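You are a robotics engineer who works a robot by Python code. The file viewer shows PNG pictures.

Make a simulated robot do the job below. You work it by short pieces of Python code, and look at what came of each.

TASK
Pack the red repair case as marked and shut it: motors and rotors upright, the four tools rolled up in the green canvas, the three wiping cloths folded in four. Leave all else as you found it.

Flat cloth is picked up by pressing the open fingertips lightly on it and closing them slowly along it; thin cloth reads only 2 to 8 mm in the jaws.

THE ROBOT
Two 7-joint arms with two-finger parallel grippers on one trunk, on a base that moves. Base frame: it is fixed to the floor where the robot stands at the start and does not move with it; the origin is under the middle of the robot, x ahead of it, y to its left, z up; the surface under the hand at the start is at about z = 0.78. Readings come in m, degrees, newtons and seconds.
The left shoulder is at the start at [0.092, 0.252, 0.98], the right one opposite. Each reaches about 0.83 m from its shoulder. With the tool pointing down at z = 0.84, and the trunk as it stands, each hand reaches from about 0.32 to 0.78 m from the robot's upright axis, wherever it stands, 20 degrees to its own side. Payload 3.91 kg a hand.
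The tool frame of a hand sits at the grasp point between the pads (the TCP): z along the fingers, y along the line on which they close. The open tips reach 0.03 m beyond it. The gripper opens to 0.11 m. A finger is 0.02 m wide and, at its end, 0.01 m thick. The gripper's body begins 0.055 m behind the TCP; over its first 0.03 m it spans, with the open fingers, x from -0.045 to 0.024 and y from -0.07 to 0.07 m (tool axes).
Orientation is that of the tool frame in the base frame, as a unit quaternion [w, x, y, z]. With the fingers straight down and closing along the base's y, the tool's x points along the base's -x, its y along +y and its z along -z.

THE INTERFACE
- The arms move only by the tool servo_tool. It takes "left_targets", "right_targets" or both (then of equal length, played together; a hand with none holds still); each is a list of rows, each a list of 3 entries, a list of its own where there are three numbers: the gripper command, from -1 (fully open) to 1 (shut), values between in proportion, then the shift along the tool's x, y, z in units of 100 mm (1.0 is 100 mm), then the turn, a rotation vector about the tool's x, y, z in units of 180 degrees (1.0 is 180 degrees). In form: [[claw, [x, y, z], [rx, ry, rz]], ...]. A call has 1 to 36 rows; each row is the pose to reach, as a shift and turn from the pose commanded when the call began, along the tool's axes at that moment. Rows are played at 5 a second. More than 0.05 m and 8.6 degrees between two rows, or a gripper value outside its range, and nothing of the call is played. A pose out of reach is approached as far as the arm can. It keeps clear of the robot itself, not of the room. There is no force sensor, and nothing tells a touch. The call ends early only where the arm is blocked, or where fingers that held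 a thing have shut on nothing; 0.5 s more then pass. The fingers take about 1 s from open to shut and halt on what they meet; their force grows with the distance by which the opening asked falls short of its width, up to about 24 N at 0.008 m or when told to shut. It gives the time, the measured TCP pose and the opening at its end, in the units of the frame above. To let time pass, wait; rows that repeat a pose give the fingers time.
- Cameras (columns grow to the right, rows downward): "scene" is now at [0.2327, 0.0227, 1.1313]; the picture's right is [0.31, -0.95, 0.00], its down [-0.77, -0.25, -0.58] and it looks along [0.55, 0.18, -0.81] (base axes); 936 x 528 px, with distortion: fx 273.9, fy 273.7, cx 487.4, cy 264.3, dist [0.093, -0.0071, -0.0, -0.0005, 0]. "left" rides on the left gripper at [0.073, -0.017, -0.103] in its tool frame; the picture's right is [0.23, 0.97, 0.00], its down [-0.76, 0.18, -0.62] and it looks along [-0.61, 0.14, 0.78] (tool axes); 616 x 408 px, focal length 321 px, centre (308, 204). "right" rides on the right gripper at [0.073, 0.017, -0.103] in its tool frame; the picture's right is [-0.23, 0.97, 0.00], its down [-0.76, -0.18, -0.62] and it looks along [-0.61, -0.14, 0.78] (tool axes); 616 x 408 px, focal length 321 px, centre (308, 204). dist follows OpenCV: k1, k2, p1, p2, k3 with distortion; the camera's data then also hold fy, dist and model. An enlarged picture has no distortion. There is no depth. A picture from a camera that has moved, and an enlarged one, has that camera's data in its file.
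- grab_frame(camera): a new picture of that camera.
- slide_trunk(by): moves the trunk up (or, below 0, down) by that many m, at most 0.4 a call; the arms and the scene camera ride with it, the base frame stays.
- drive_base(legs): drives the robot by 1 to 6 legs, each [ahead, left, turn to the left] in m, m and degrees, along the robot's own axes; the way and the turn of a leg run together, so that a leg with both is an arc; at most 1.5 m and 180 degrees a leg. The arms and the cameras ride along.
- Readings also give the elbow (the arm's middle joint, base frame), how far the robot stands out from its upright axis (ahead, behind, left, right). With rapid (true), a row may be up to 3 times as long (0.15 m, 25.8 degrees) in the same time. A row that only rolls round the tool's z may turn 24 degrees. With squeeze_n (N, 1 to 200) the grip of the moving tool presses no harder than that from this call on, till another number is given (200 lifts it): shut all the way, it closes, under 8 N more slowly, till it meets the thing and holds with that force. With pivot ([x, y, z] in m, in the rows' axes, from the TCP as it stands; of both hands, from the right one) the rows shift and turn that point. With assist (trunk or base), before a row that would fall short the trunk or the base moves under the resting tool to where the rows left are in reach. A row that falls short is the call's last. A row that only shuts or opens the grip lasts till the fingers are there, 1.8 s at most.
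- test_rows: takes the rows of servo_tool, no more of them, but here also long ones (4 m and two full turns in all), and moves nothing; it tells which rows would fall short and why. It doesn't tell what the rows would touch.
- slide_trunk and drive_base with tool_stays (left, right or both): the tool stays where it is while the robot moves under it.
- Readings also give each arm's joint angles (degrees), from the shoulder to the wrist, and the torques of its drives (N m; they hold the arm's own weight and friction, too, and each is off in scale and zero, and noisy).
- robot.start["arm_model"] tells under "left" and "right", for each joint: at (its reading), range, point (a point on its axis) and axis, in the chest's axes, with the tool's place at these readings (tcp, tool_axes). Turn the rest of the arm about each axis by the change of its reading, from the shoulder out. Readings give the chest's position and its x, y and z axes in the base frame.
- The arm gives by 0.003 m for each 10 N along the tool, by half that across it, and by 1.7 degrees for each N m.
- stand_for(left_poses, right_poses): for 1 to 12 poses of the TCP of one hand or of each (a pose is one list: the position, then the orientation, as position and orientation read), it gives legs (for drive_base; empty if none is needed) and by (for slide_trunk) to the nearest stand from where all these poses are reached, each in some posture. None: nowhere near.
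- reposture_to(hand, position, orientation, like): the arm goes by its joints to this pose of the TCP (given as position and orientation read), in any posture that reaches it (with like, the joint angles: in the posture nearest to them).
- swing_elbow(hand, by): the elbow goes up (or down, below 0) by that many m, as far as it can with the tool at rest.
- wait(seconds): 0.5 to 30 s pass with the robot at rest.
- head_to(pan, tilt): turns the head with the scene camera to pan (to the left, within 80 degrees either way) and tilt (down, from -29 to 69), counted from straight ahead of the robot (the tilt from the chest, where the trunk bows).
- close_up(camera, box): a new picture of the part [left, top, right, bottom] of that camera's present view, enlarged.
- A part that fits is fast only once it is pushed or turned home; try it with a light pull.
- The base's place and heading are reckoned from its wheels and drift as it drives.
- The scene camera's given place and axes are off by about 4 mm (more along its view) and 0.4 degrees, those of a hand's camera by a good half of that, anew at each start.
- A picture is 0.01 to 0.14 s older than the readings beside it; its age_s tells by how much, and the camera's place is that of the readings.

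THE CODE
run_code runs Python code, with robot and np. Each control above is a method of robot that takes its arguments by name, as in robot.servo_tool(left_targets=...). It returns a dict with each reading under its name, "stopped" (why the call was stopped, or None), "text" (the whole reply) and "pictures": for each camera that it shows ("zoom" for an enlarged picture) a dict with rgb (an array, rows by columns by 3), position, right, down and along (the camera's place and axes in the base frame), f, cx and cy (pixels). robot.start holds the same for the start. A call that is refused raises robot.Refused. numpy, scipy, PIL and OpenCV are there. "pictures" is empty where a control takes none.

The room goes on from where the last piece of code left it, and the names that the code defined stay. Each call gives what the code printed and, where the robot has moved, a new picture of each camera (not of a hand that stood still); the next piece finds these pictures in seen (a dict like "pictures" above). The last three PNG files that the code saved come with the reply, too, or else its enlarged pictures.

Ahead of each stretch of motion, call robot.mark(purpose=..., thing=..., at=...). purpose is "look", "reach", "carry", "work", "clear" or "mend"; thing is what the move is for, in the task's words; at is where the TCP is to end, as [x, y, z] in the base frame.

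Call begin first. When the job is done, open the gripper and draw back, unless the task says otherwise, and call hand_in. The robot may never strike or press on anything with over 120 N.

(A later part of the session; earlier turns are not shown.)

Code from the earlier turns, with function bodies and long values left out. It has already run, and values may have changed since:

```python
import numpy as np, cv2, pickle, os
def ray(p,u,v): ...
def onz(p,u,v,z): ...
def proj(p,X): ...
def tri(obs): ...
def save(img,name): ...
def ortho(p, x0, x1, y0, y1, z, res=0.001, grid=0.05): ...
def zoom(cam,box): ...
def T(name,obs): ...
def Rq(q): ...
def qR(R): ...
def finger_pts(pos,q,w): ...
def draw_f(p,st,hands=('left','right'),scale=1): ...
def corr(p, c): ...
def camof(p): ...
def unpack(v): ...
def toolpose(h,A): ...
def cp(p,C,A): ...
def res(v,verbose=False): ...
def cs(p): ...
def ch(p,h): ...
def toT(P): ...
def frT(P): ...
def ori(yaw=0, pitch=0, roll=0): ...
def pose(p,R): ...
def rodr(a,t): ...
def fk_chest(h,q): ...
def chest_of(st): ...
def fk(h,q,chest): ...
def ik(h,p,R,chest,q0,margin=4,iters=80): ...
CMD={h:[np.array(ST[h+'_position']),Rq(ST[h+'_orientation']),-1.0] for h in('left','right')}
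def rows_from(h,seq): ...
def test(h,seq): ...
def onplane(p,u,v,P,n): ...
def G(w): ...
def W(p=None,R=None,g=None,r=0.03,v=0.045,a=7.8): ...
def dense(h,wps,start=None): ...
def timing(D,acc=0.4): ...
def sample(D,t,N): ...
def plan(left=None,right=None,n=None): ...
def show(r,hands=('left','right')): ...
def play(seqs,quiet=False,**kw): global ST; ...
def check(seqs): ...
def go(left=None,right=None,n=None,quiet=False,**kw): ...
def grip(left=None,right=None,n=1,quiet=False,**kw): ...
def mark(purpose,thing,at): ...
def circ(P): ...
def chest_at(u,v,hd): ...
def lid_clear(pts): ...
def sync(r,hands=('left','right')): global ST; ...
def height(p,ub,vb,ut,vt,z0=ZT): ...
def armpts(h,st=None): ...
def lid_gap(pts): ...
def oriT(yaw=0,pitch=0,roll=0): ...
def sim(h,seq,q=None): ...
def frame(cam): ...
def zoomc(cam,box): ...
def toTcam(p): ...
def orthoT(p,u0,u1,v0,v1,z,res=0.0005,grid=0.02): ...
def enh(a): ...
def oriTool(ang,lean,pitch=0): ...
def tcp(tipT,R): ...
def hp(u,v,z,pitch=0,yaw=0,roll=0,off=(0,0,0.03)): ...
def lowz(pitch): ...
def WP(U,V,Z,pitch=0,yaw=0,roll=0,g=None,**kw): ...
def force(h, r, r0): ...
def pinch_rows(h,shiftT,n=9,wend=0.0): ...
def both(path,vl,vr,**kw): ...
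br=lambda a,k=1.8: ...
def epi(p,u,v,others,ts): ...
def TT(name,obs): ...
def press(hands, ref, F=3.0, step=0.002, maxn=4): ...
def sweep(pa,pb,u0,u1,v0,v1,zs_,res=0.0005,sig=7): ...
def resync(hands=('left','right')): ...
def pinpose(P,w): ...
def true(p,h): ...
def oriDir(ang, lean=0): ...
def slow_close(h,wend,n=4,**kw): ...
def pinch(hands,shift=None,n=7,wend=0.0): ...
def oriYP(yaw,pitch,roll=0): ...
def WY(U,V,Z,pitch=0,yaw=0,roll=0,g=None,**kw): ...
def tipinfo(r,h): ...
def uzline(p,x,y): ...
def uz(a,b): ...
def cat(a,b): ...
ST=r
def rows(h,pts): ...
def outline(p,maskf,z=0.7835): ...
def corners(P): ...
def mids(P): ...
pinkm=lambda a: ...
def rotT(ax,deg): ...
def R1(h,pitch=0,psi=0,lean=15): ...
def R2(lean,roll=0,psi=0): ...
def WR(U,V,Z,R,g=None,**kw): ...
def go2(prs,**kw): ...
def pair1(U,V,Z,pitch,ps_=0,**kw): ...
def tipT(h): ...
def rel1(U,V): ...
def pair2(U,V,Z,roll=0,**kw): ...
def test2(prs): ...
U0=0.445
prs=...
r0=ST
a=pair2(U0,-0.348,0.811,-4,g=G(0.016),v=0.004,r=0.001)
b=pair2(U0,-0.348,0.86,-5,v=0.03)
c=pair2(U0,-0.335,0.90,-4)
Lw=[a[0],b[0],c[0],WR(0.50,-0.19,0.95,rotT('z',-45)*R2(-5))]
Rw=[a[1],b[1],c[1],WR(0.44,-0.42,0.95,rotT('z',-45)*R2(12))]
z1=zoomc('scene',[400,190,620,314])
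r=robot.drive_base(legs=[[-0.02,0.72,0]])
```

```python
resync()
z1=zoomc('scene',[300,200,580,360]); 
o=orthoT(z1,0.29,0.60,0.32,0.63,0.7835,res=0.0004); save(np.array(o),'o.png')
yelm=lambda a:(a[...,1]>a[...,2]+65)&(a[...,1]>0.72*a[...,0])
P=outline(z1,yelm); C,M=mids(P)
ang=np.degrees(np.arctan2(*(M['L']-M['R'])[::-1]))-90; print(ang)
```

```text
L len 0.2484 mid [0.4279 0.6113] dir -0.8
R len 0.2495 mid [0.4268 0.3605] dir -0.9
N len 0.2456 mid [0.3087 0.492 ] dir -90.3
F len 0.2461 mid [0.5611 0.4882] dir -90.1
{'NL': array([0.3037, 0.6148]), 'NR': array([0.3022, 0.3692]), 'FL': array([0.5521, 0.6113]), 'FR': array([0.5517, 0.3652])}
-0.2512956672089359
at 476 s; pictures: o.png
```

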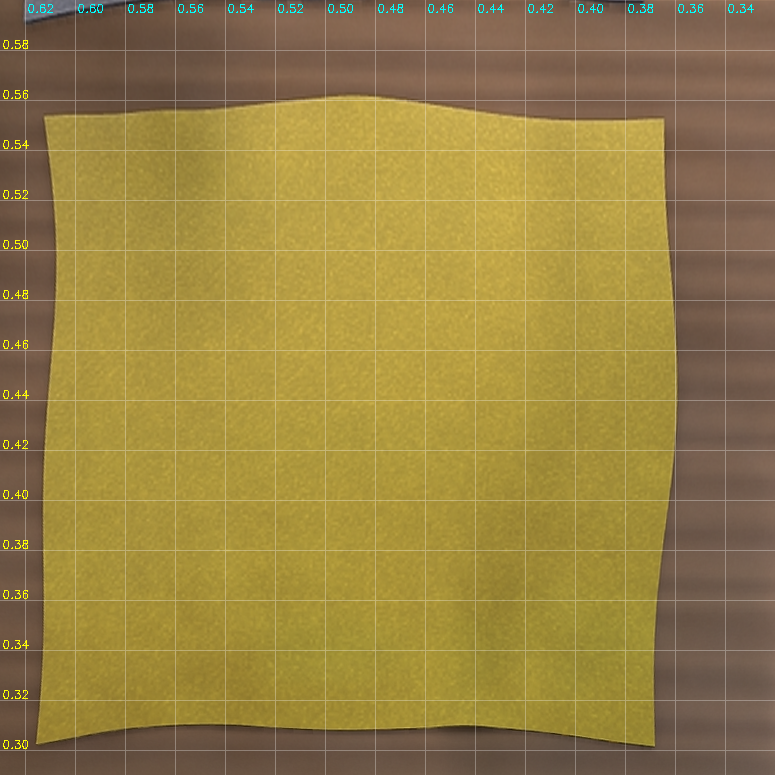

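```python
psi=-0.4; A=np.array([0.433,0.591]); B=np.array([0.430,0.380])
Lw=[WR(0.44,0.585,0.86,rotT('z',12)*R1('left',0,psi,12),g=G(0.038)),WR(*A,0.812,R1('left',0,psi))]
Rw=[WR(0.428,0.368,0.86,rotT('z',12)*R1('right',2,psi,12),g=G(0.038)),WR(*B,0.815,R1('right',0,psi))]
s=plan(Lw,Rw)
for h in s:
    o=sim(h,s[h]); print(h,np.round(o[-1][0]),toT(o[-1][2][3]))
r=go(Lw,Rw)
pl=frame('left'); pr=frame('right')
o=orthoT(pl,0.29,0.57,0.50,0.66,0.7820,res=0.0004,grid=0.02); a=np.array(o)
o=orthoT(pr,0.29,0.57,0.32,0.48,0.7845,res=0.0004,grid=0.02); save(cat(a,np.array(o)),'a.png')
```

```text
left [ 144.   47. -104.  111.  108.  -72.  -31.] [0.259  0.9017 1.0471]
right [130.  30. -87. 106. -82.  79. -14.] [0.3273 0.0328 1.0036]
t 478.4 stopped: None
left pos [0.393  0.6246 0.8412] T [0.4329 0.5976 0.8412] err mm [-0.1 -1.1  0.2] deg [-0.2  0.   0. ] w 0.0372 q [139.0, 48.0, -98.0, 110.5, 105.6, -75.0, -30.0] elbow [0.2009, 0.9191, 1.0298]
right pos [0.4043 0.3993 0.8441] T [0.4295 0.3721 0.8441] err mm [-0.4 -0.2  0.1] deg [-0.1 -0.2 -0.2] w 0.037 q [132.2, 29.9, -88.8, 105.7, -81.1, 78.0, -13.5] elbow [0.3239, 0.0541, 1.012]
at 478 s; pictures: scene, right, left, a.png
```

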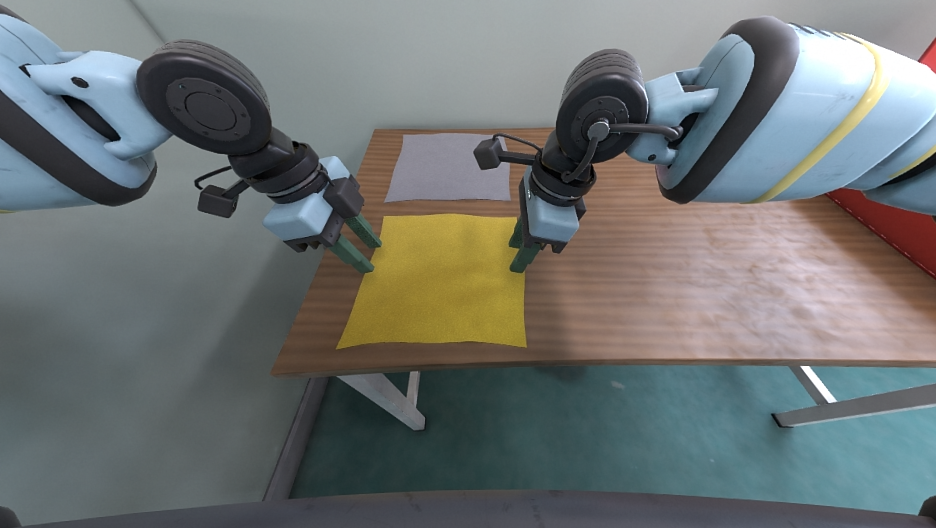

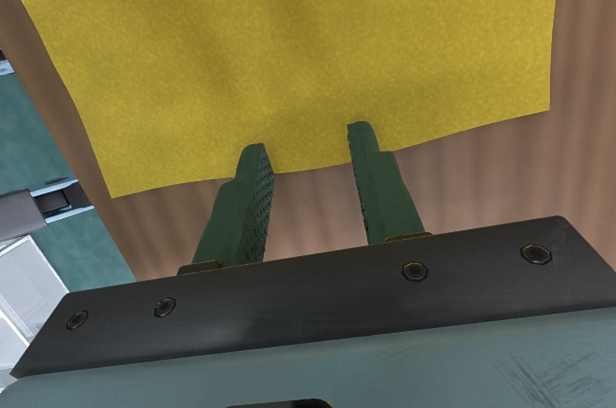

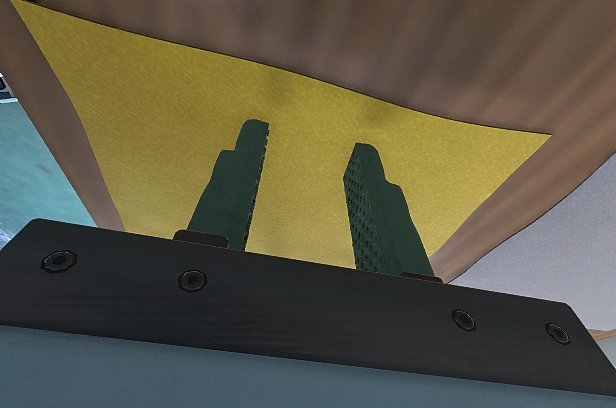

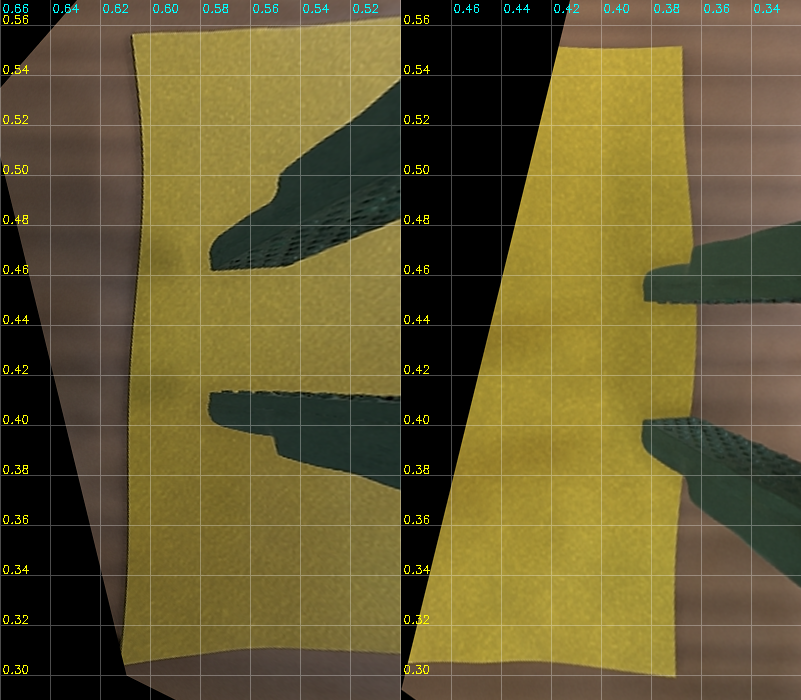

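```python
ps=frame('scene'); print('wall foot',[np.round(toT(onz(ps,*q,0)),3) for q in [(289,495),(327,380)]])
A=np.array([0.433,0.591]); B=np.array([0.428,0.379])
r0=go([WR(*A,0.7905,R1('left',0,psi),v=0.02)],[WR(*B,0.7935,R1('right',0,psi),v=0.02)],quiet=True)
r=go([WR(*A,0.7832,R1('left',0,psi),v=0.02)],[WR(*B,0.7855,R1('right',0,psi),v=0.02)],quiet=True)
for h in('left','right'): print(h,force(h,r,r0),round((r[h+'_position'][2]-CMD[h][0][2])*1000,1))
```

```text
wall foot [array([0.164, 1.019, 0.   ]), array([0.483, 1.033, 0.   ])]
left [ 1.2 -2.2 -6. ] 2.7
right [ 0.8  1.6 -5.3] 2.5
at 480 s; pictures: scene, right, left
```

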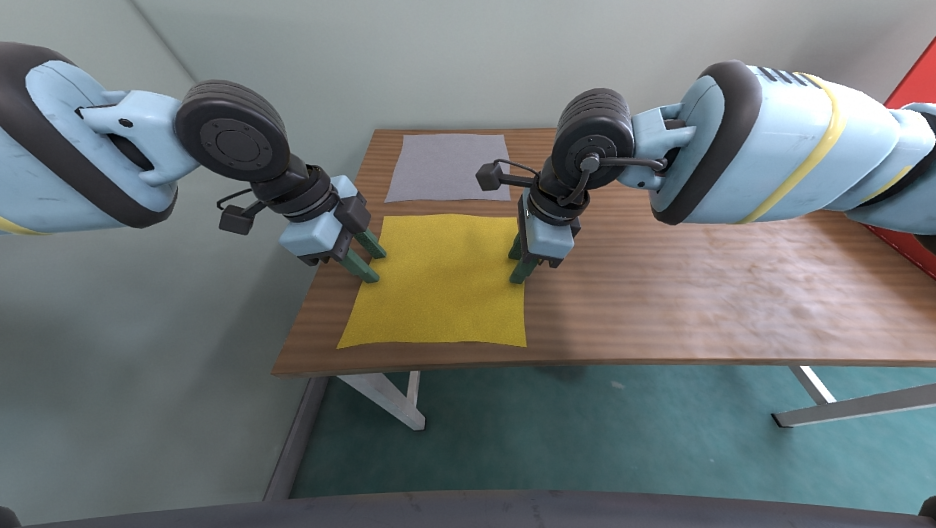

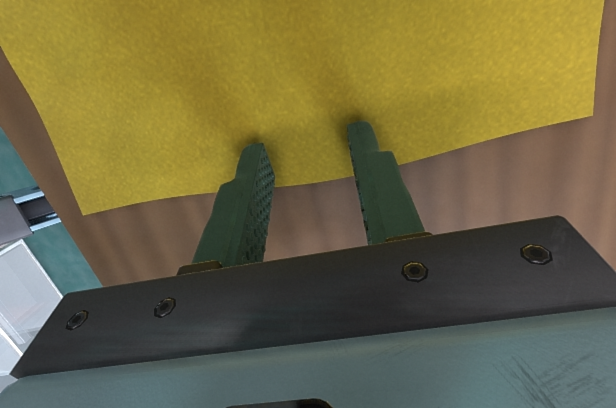

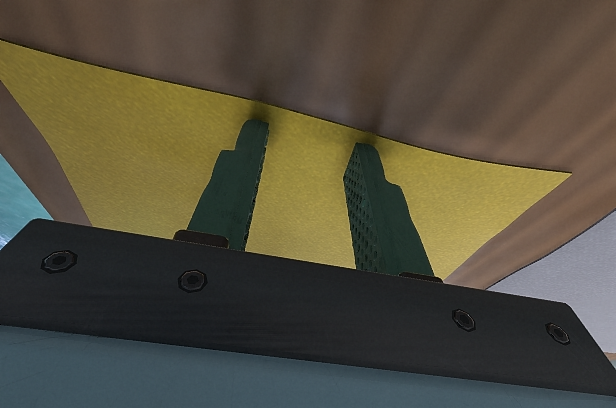

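```python
mark('work','yellow wiping cloth',frT([0.42,0.435,0.82]))
r=grip(left=1,right=1,squeeze_n=7.9)
if max(r['left_gripper_width'],r['right_gripper_width'])>0.006: r=grip(left=1,right=1,squeeze_n=12)
z1=zoomc('scene',[300,200,580,360]); save(z1['rgb'],'z1.png')
assert min(r['left_gripper_width'],r['right_gripper_width'])>0.0018
c0=(A+B)/2; hv=(A-B)/2; V=0.435
r=go2([pair1(c0[0],c0[1],0.86,0,psi,v=0.03),pair1(c0[0]+0.02,c0[1]-0.012,0.925,0,0,v=0.03),pair1(0.565,V,0.925,3,0,v=0.03)])
print(toT(r['left_elbow']))
```

```text
t 482.9 stopped: None
left pos [0.3926 0.6247 0.8144] T [0.4325 0.5978 0.8144] err mm [-0.5 -1.   2.2] deg [-0.2 -0.3  0. ] w 0.0029 q [135.8, 48.3, -98.6, 111.2, 102.2, -72.6, -29.7] elbow [0.203, 0.92, 1.0159]
right pos [0.402  0.3981 0.8169] T [0.4271 0.371  0.8169] err mm [-0.8 -0.3  2.4] deg [ 0.2 -0.2 -0.1] w 0.0029 q [129.3, 30.4, -90.0, 106.8, -84.1, 75.8, -13.3] elbow [0.324, 0.0508, 0.9962]
t 485.3 stopped: None
left pos [0.5282 0.5828 0.9528] T [0.5651 0.5471 0.9528] err mm [-0.  -1.7  0.9] deg [-0.3 -0.   0.1] w 0.0029 q [144.3, 24.9, -92.6, 69.2, 112.0, -87.1, -44.9] elbow [0.269, 0.808, 1.0751]
right pos [0.539  0.3568 0.9537] T [0.5611 0.3209 0.9537] err mm [-0.6 -0.4 -0.2] deg [-0.  -0.2  0.1] w 0.0029 q [139.4, 23.2, -83.4, 70.0, -75.3, 91.4, -40.7] elbow [0.3281, 0.0901, 1.0548]
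[0.3211 0.7887 1.0751]
at 485 s; pictures: scene, right, left, z1.png
```

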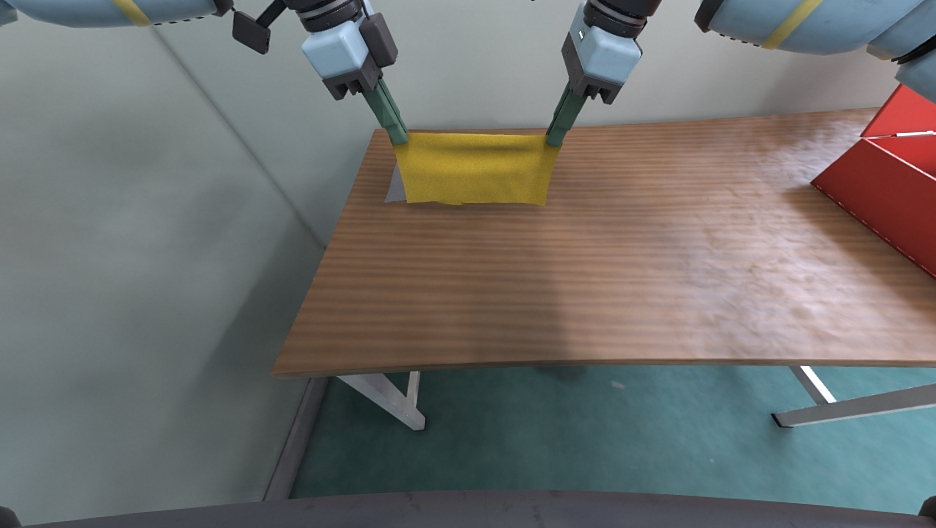

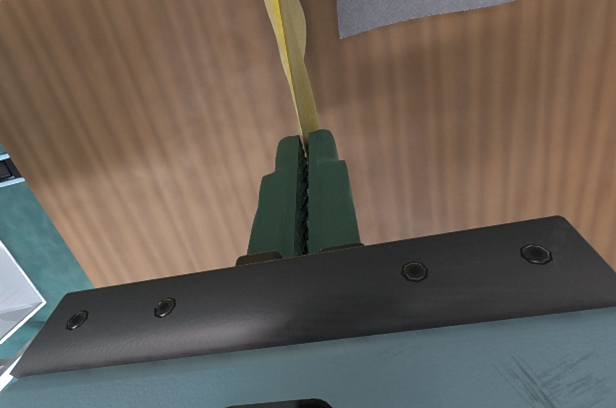

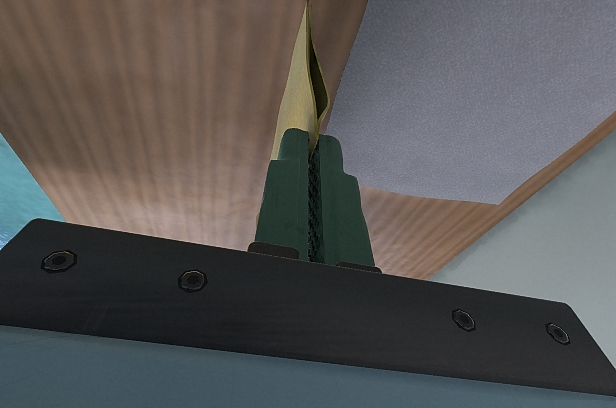

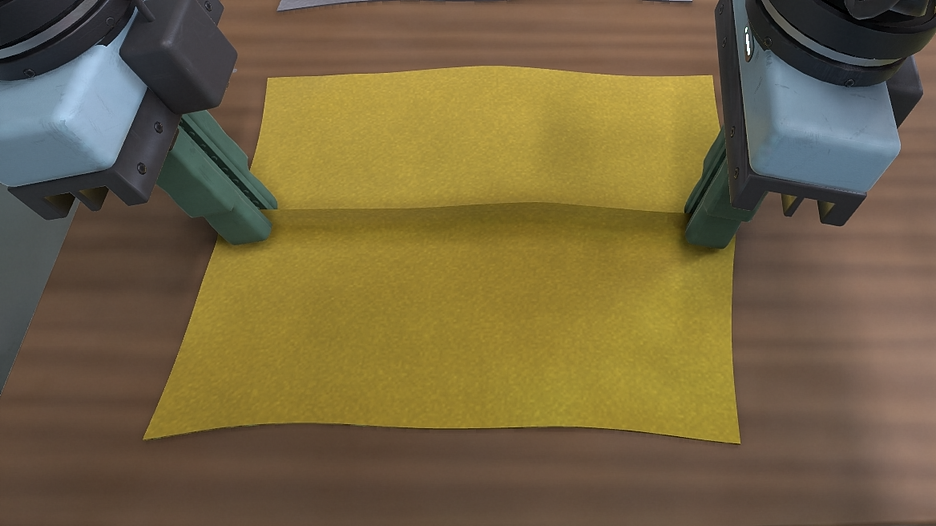

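```python
r=go2([pair1(0.56,V,0.897,10,v=0.025),pair1(0.515,V,0.85,28,v=0.025),pair1(0.465,V,0.812,38,v=0.025),pair1(0.44,V,0.797,42,v=0.02)])
print(toT(r['left_elbow']))
Lw,Rw=rel1(0.44,V)
mark('clear','yellow wiping cloth',frT([0.46,V,0.88]))
r=go(Lw+[WR(0.47,V+0.125,0.855,rotT('z',-50)*R2(4))],Rw+[WR(0.42,V-0.125,0.85,rotT('z',-40)*R2(22))],squeeze_n=200)
z1=zoomc('scene',[370,185,590,309]); save(z1['rgb'],'z1.png')
o=orthoT(z1,0.40,0.60,V-0.155,V+0.155,0.785,res=0.0003,grid=0.01); save(np.array(o),'o.png')
```

```text
t 490.5 stopped: None
left pos [0.3855 0.5747 0.8166] T [0.4222 0.5483 0.8166] err mm [-0.2 -0.5  0.1] deg [-0.2 -0.2 -0. ] w 0.0027 q [136.6, 46.6, -107.0, 137.4, 42.4, -66.4, 8.5] elbow [0.2089, 0.914, 1.015]
right pos [0.397  0.3479 0.8186] T [0.4188 0.3213 0.8186] err mm [-0.   0.   0.1] deg [ 0.1 -0.  -0.1] w 0.0027 q [128.4, 43.4, -97.7, 137.1, -137.7, 73.8, 6.9] elbow [0.2888, -0.0158, 0.9848]
[0.2681 0.8984 1.015 ]
t 493.4 stopped: None
left pos [0.4308 0.5899 0.8851] T [0.4684 0.5605 0.8851] err mm [-0.2 -1.1  0.2] deg [-0.2 -0.   0.2] w 0.03 q [143.9, 33.7, -97.5, 99.6, 103.5, -85.9, 14.9] elbow [0.247, 0.8539, 1.0681]
right pos [0.3898 0.3423 0.878 ] T [0.4113 0.3161 0.878 ] err mm [-0.  -1.1  0.2] deg [-0.1  0.2 -0.2] w 0.0296 q [146.1, 25.2, -98.2, 115.8, -90.8, 96.7, -51.2] elbow [0.317, 0.078, 1.085]
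at 493 s; pictures: scene, right, left, z1.png, o.png
```

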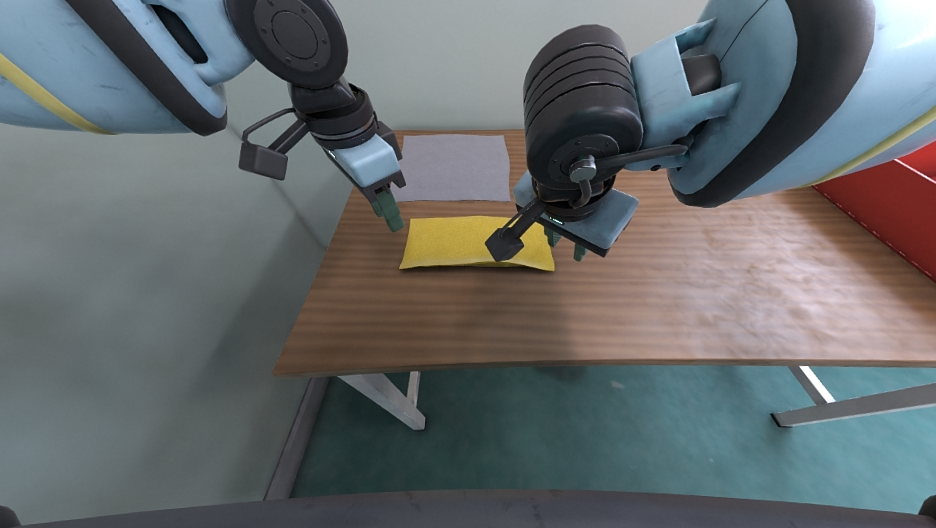

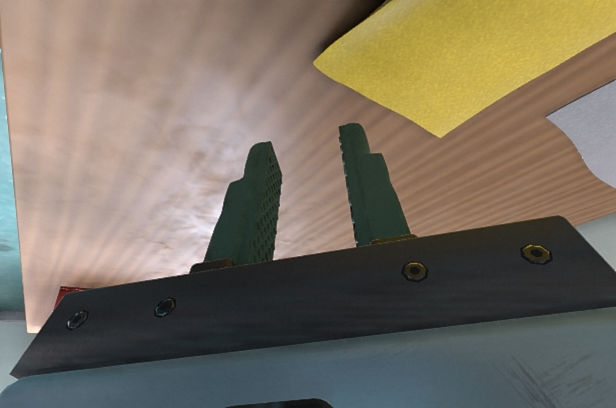

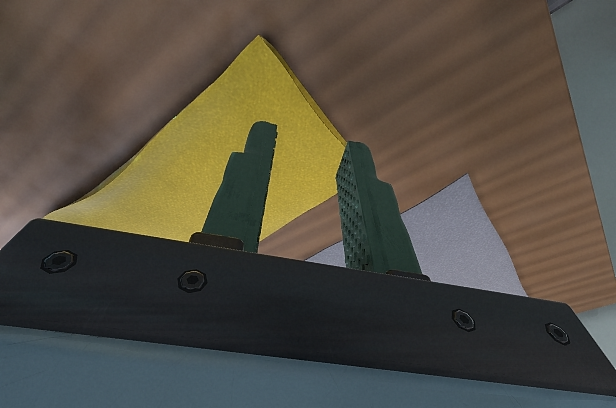

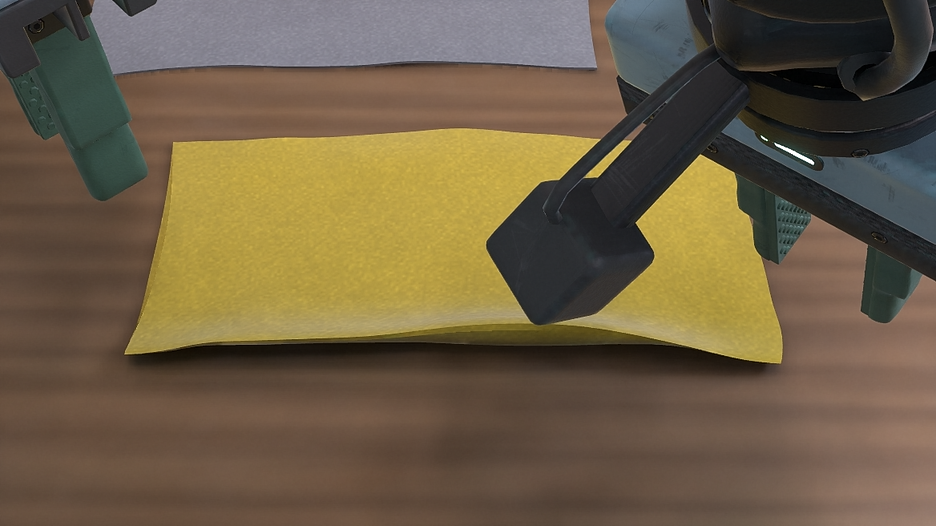

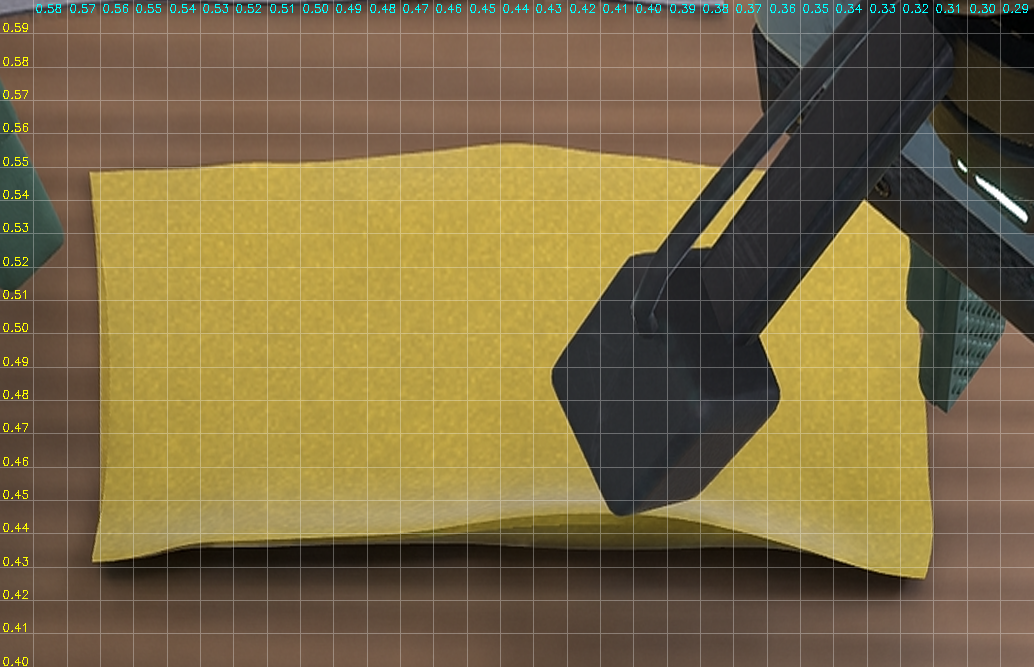

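```python
mark('reach','yellow wiping cloth',frT([0.485,0.436,0.815]))
LN=23; Fh=np.array([0.519,0.4305]); Nh=np.array([0.449,0.439])
r0=go([WR(0.522,0.465,0.836,rotT('z',-12)*R2(-19),g=G(0.041)),WR(Fh[0]+0.004,Fh[1],0.812,R2(-LN)),WR(*Fh,0.797,R2(-LN),v=0.02)],
      [WR(0.442,0.405,0.838,rotT('z',-10)*R2(23),g=G(0.041)),WR(Nh[0]+0.009,Nh[1],0.816,R2(LN)),WR(Nh[0]+0.005,Nh[1],0.80,R2(LN),v=0.02)])
pl=frame('left'); pr=frame('right')
o=orthoT(pl,0.41,0.59,0.29,0.58,0.7825,res=0.0004,grid=0.02); a=np.array(o)
o=orthoT(pr,0.41,0.59,0.29,0.58,0.7855,res=0.0004,grid=0.02); save(cat(a,np.array(o)),'a.png')
```

```text
t 495.8 stopped: None
left pos [0.5009 0.4629 0.8248] T [0.53   0.4292 0.8248] err mm [-0.6 -1.3  0.2] deg [-0.   0.1  0.1] w 0.041 q [131.7, -8.6, -101.9, 31.0, 118.2, -105.8, 40.4] elbow [0.3059, 0.6192, 1.004]
right pos [0.4127 0.4666 0.8275] T [0.4423 0.4387 0.8275] err mm [-0.  -0.3 -0.1] deg [-0.3  0.  -0.1] w 0.0412 q [140.0, 11.4, -100.3, 105.2, -102.5, 81.2, -84.1] elbow [0.3389, 0.1579, 1.0541]
at 496 s; pictures: scene, right, left, a.png
```

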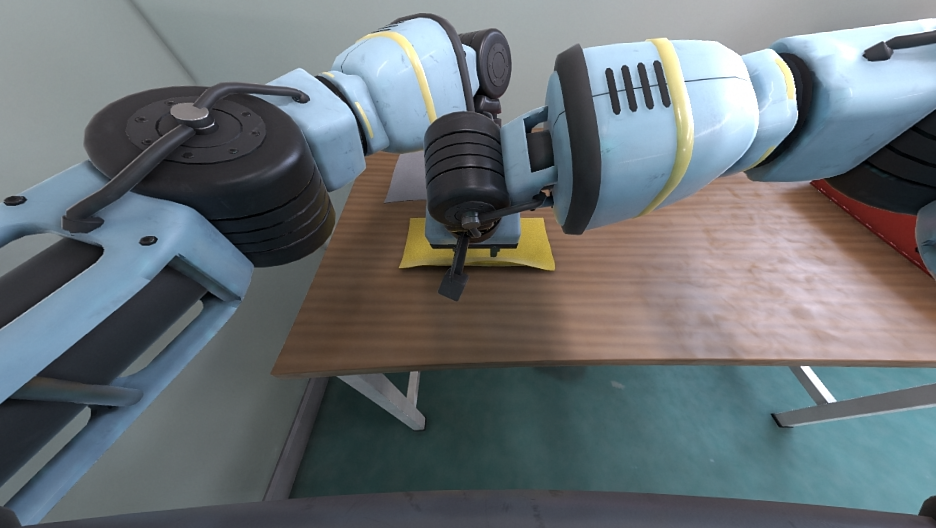

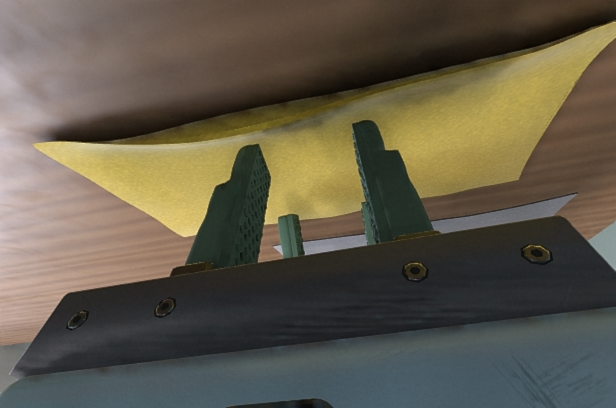

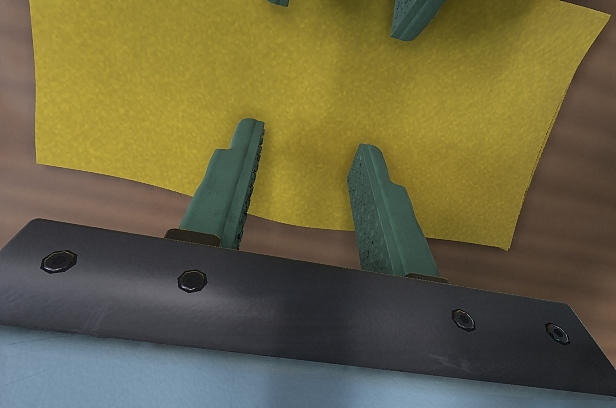

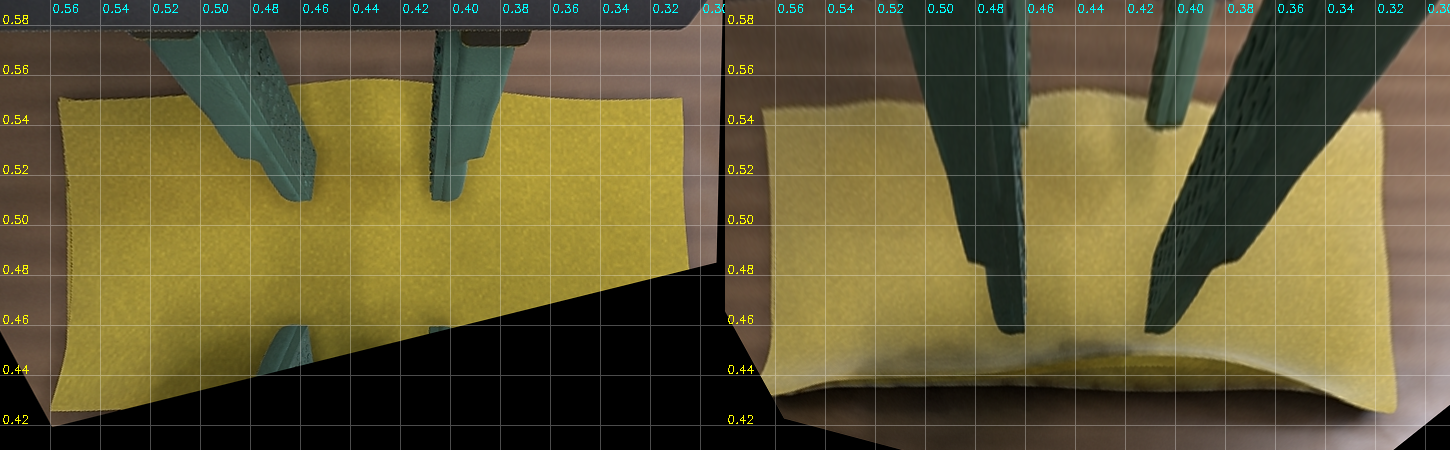

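```python
Fh=np.array([0.519,0.432]); Nh=np.array([0.448,0.4395])
r=go([WR(*Fh,0.7857,R2(-LN),v=0.012)],[WR(*Nh,0.7872,R2(LN),v=0.012)],quiet=True)
for h in('left','right'): print(h,force(h,r,r0),round((r[h+'_position'][2]-CMD[h][0][2])*1000,1))
pa=frame('left')
mark('work','yellow wiping cloth',frT([0.48,0.436,0.99]))
r=grip(left=1,right=1,squeeze_n=7.9)
if max(r['left_gripper_width'],r['right_gripper_width'])>0.006: r=grip(left=1,right=1,squeeze_n=12)
pl=frame('left'); save(cat(pa['rgb'],pl['rgb']),'a.png')
```

```text
left [-0.5  0.6 -3.3] 1.1
right [-0.2  1.8 -5.1] 2.0
t 499.7 stopped: None
left pos [0.501  0.465  0.8147] T [0.5303 0.4313 0.8147] err mm [-0.4 -0.7  1.4] deg [-0.2  0.3  0. ] w 0.0049 q [130.6, -8.2, -101.7, 31.1, 117.4, -105.1, 40.0] elbow [0.3071, 0.6209, 0.998]
right pos [0.4066 0.4664 0.8163] T [0.4362 0.4389 0.8163] err mm [-0.1 -0.6  1.5] deg [ 0.2  0.2 -0.1] w 0.0074 q [138.9, 11.4, -100.9, 106.5, -104.0, 80.6, -82.4] elbow [0.3399, 0.158, 1.0472]
t 500.0 stopped: None
left pos [0.501  0.4651 0.8147] T [0.5303 0.4314 0.8147] err mm [-0.4 -0.6  1.4] deg [-0.2  0.3  0. ] w 0.0049 q [130.6, -8.3, -101.7, 31.1, 117.4, -105.1, 39.9] elbow [0.3071, 0.6209, 0.998]
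right pos [0.4066 0.4664 0.8163] T [0.4362 0.4389 0.8163] err mm [-0.1 -0.6  1.5] deg [ 0.2  0.  -0.2] w 0.0074 q [138.9, 11.4, -100.9, 106.5, -104.0, 80.6, -82.4] elbow [0.3399, 0.158, 1.0472]
at 500 s; pictures: scene, right, left, a.png
```

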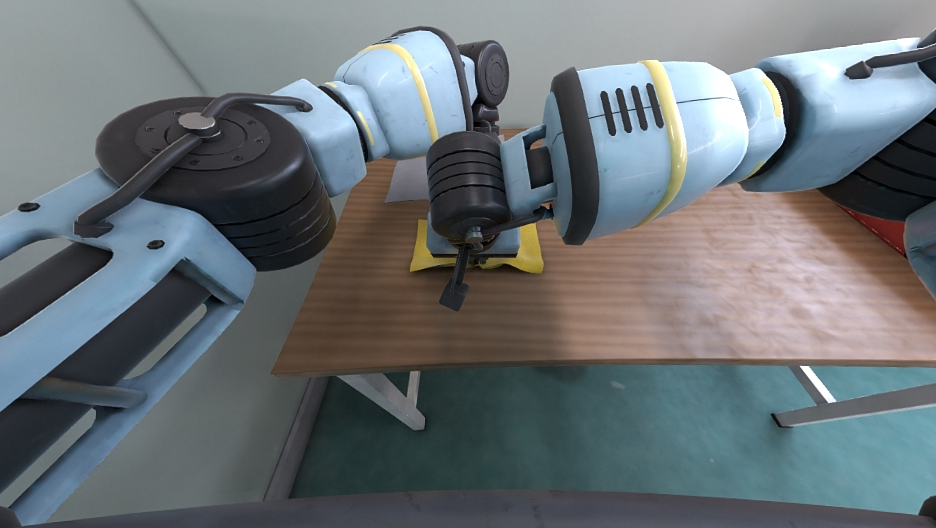

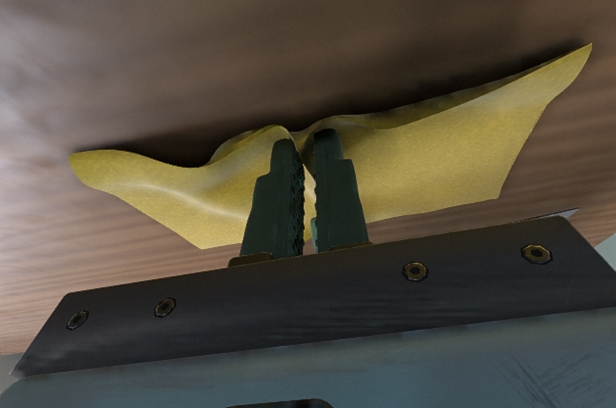

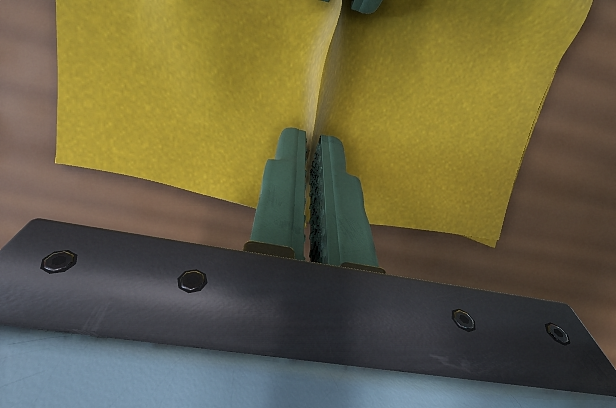

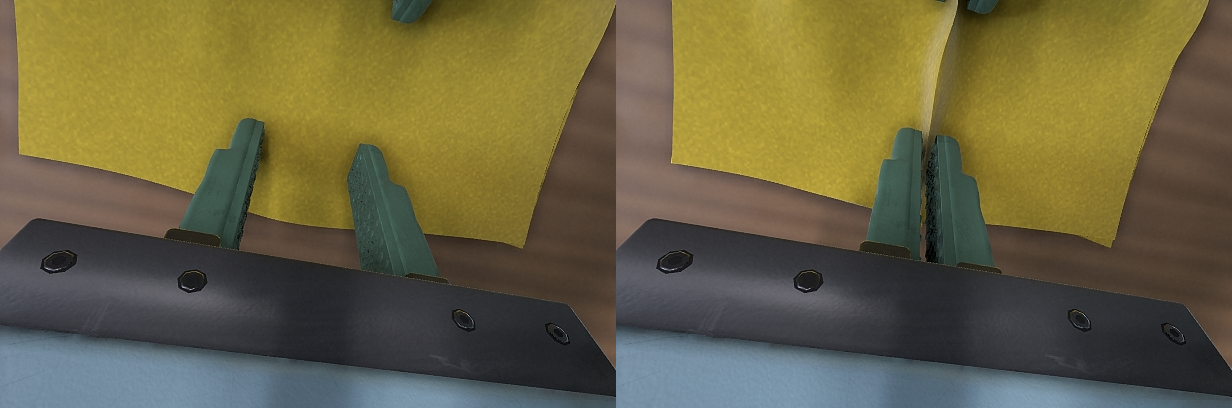

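```python
c2=(Fh+Nh)/2; h2=(Fh-Nh)/2
r=go2([pair2(*c2,0.88,v=0.03),pair2(c2[0]-0.02,c2[1]+0.02,0.95,v=0.035),pair2(0.432,c2[1]+0.06,1.005,v=0.035)])
z1=zoomc('scene',[280,100,580,330]); save(z1['rgb'],'z1.png')
```

```text
t 502.7 stopped: None
left pos [0.4458 0.522  1.0303] T [0.4789 0.4918 1.0303] err mm [-0.3 -0.2 -0.1] deg [-0.1 -0.   0. ] w 0.0049 q [157.0, 5.2, -107.2, 50.4, 139.0, -115.3, 48.0] elbow [0.27, 0.697, 1.1409]
right pos [0.3514 0.5231 1.0319] T [0.3848 0.4991 1.0319] err mm [ 0.  -0.4 -0.7] deg [0.  0.2 0.1] w 0.0025 q [152.7, 0.3, -76.7, 91.4, -86.7, 103.3, -88.1] elbow [0.3071, 0.2201, 1.132]
at 503 s; pictures: scene, right, left, z1.png
```

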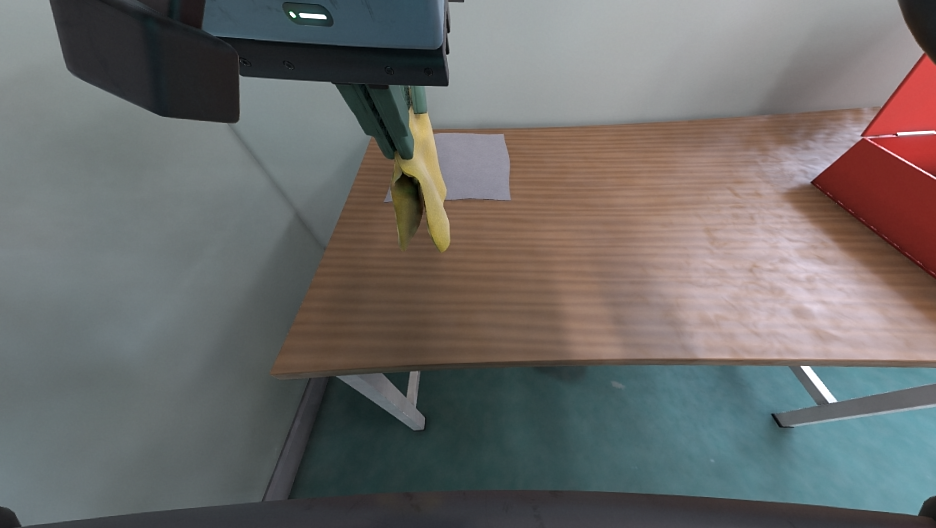

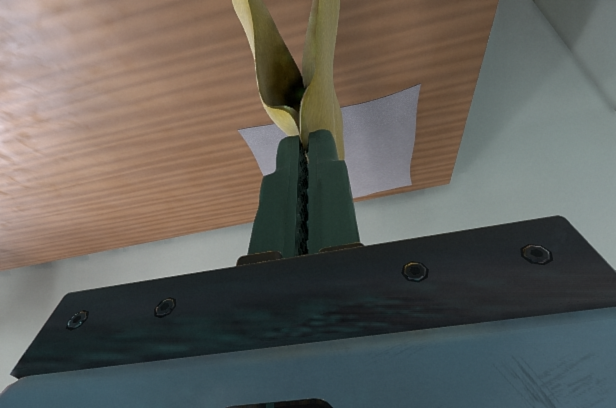

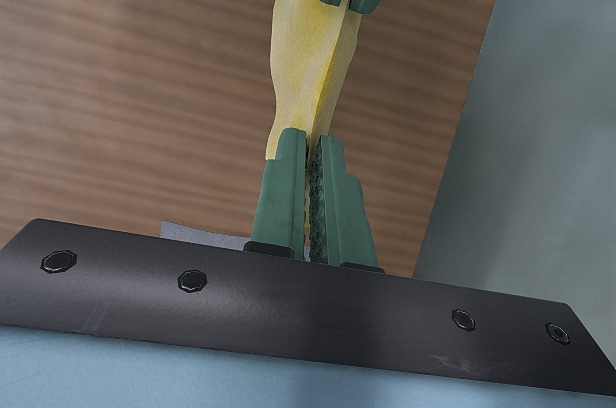

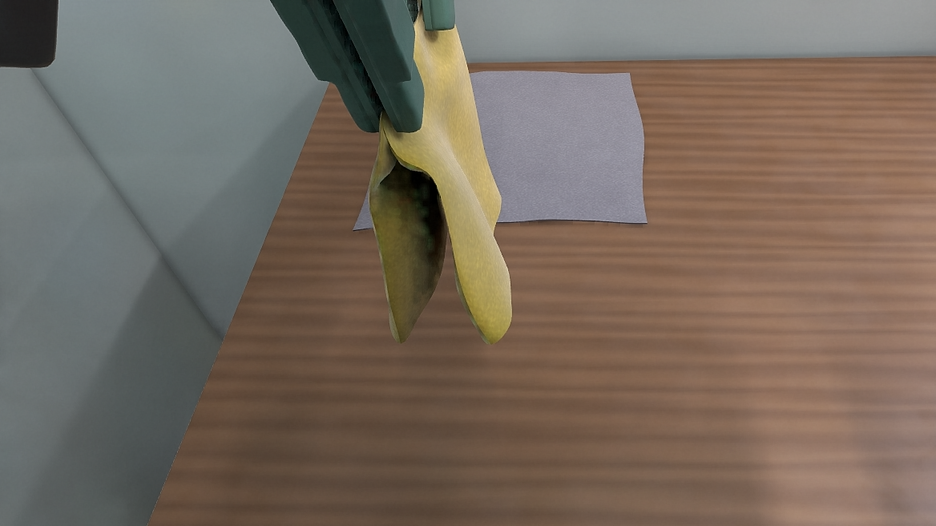

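```python
mark('carry','yellow wiping cloth',frT([0.445,-0.34,0.845]))
r=robot.drive_base(legs=[[0.015,-0.755,0]]); sync(r); print(r['stopped'],r['t'],r['robot x, y, heading'])
print(tipinfo(r,'left'),tipinfo(r,'right'))
z1=zoomc('scene',[410,130,770,340]); o=orthoT(z1,0.31,0.66,-0.60,-0.16,0.8695,res=0.0005); save(br(np.array(o),1.3),'o.png')
```

```text
None 510.0 [-0.0314, -0.33, 4.1]
(0.482 -0.256 1.003) p -23 y   0 w0.0049 (0.412 -0.248 1.005) p  23 y   0 w0.0025
at 510 s; pictures: scene, right, left, o.png
```

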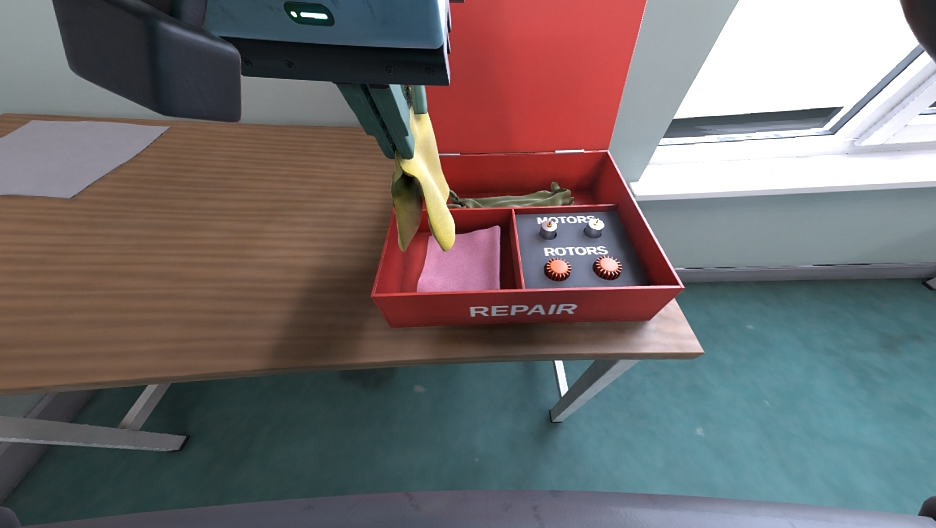

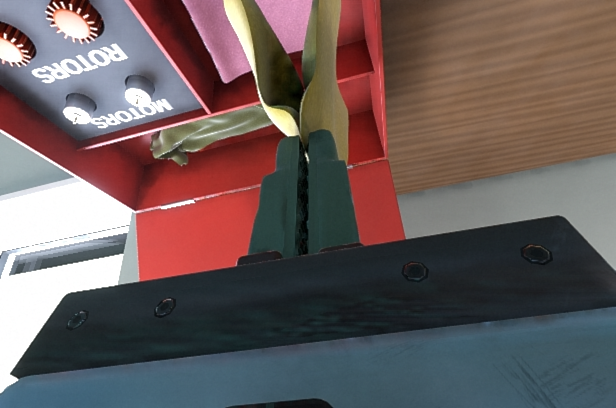

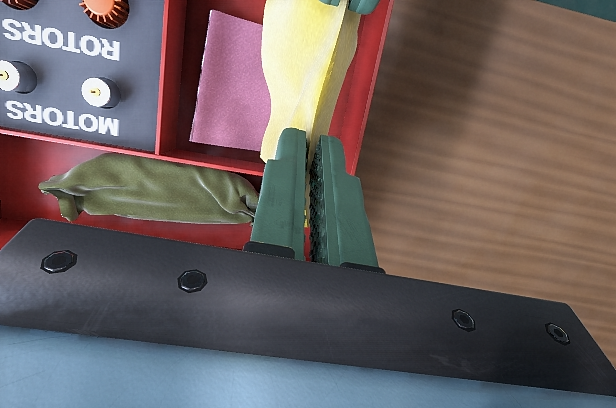

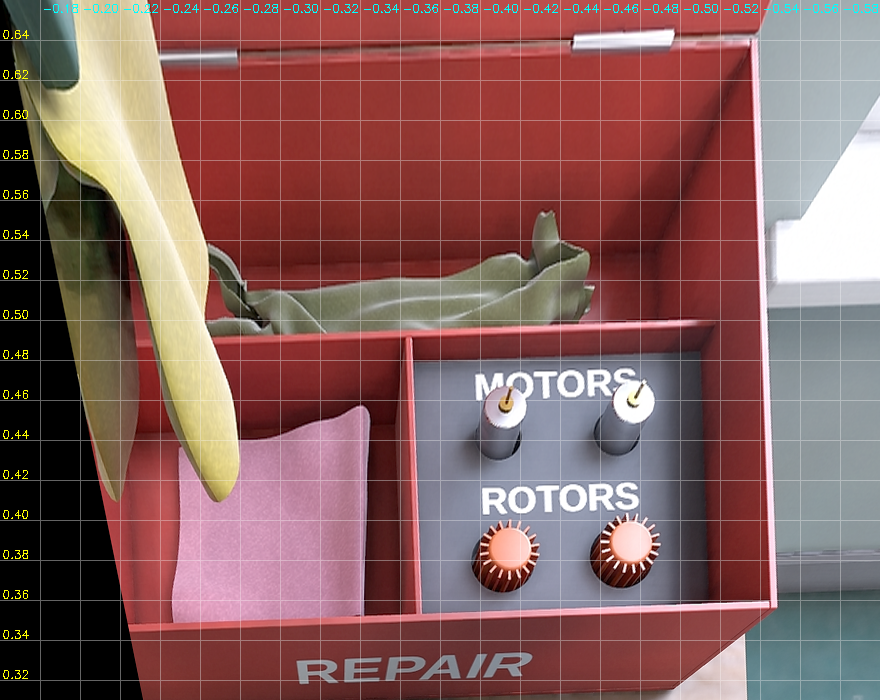

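```python
resync()
ps=frame('scene'); print('table edge',[np.round(toT(onz(ps,*q,0.7825)),3) for q in [(5,388),(350,368),(700,352)]], 'case',[np.round(toT(onz(ps,*q,0.8695)),3) for q in [(371,295),(684,287)]])
cl,cr=tipT('left'),tipT('right'); h2=(cl-cr)[:2]/2; U0=0.444
prs=[pair2(U0,-0.232,0.96,v=0.025),pair2(U0,-0.226,0.925,v=0.02),pair2(U0,-0.216,0.90,v=0.015,r=0.002),pair2(U0,-0.254,0.885,0,v=0.015),pair2(U0,-0.298,0.853,0,v=0.015),pair2(U0,-0.334,0.818,0,v=0.015)]
print(test2(prs+[pair2(U0,-0.342,0.817),pair2(U0,-0.342,0.87)]))
r=go2(prs)
z1=zoomc('scene',[360,170,580,340]); save(z1['rgb'],'z1.png')
```

```text
table edge [array([0.288, 0.189, 0.782]), array([ 0.294, -0.158,  0.782]), array([ 0.317, -0.596,  0.782])] case [array([ 0.345, -0.197,  0.87 ]), array([ 0.357, -0.548,  0.87 ])]
every row is in reach
t 515.6 stopped: None
left pos [ 0.5114 -0.3048  0.843 ] T [ 0.4904 -0.3375  0.843 ] err mm [-0.6  0.1 -0.4] deg [-0.1  0.1  0.3] w 0.0049 q [141.5, -1.7, -111.3, 56.8, 133.1, -94.7, 52.7] elbow [0.3672, -0.0851, 1.0549]
right pos [ 0.4176 -0.3042  0.8455] T [ 0.3969 -0.3308  0.8455] err mm [-0.1 -0.4 -0.1] deg [ 0.2 -0.2 -0.3] w 0.0025 q [136.8, 15.7, -91.9, 119.2, -103.7, 91.5, -75.6] elbow [0.406, -0.6111, 1.0371]
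at 516 s; pictures: scene, right, left, z1.png
```

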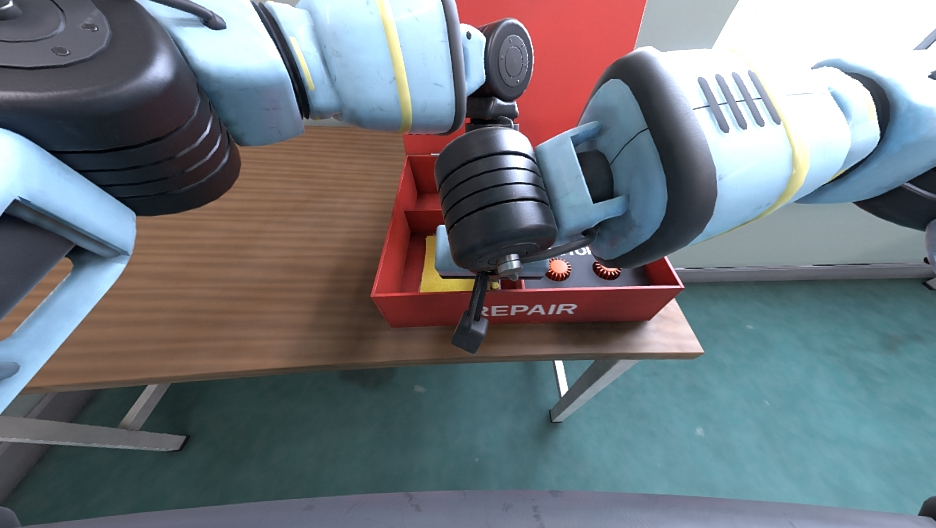

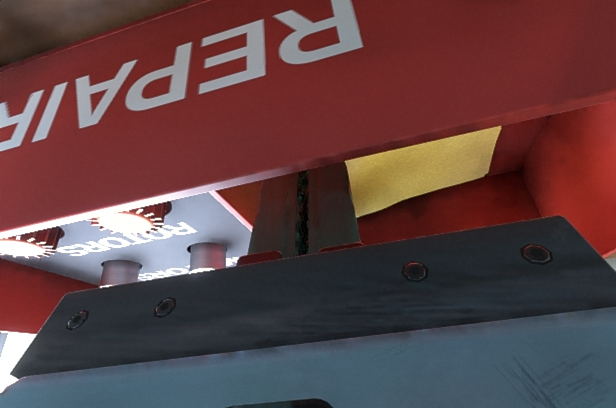

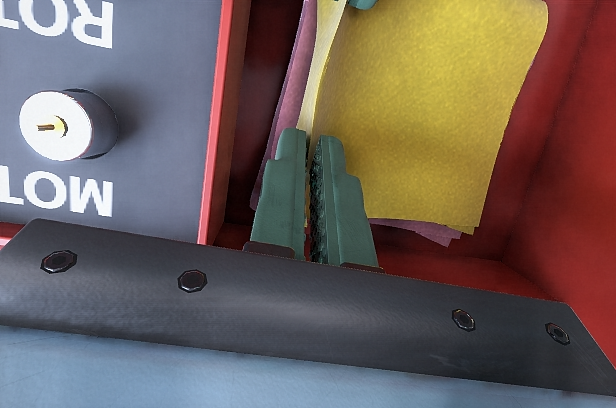

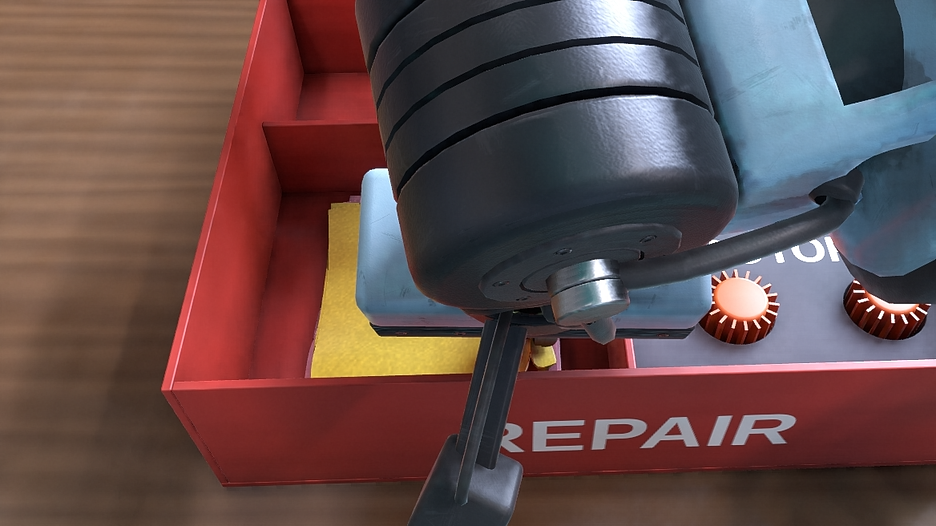

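```python
mark('clear','yellow wiping cloth',frT([0.445,-0.29,0.97]))
a=pair2(U0,-0.342,0.817,0,g=G(0.016),v=0.004,r=0.001); b=pair2(U0,-0.342,0.865,-1,v=0.03); c=pair2(U0,-0.33,0.90,-1)
Lw=[a[0],b[0],c[0],WR(0.50,-0.17,0.95,rotT('z',-45)*R2(-5))]
Rw=[a[1],b[1],c[1],WR(0.46,-0.40,0.95,rotT('z',-45)*R2(10))]
r=go(Lw,Rw,squeeze_n=200)
z1=zoomc('scene',[360,190,580,314]); save(br(z1['rgb'],1.2),'z1.png')
save(br(zoomc('left',[30,0,330,200])['rgb'],1.3),'z2.png')
```

```text
t 518.5 stopped: None
left pos [ 0.512  -0.1387  0.9803] T [ 0.5019 -0.1718  0.9803] err mm [0.  0.  0.4] deg [-0.  -0.3  0.1] w 0.0156 q [157.4, 25.4, -103.9, 81.5, 117.6, -99.0, 8.4] elbow [0.3052, 0.065, 1.1329]
right pos [ 0.4811 -0.3665  0.9797] T [ 0.4562 -0.3971  0.9797] err mm [-0.1 -0.8  0.2] deg [-0.   0.1 -0.1] w 0.0165 q [150.1, 20.1, -87.5, 94.2, -75.8, 103.7, -59.7] elbow [0.3801, -0.6382, 1.1101]
at 518 s; pictures: scene, right, left, z1.png, z2.png
```

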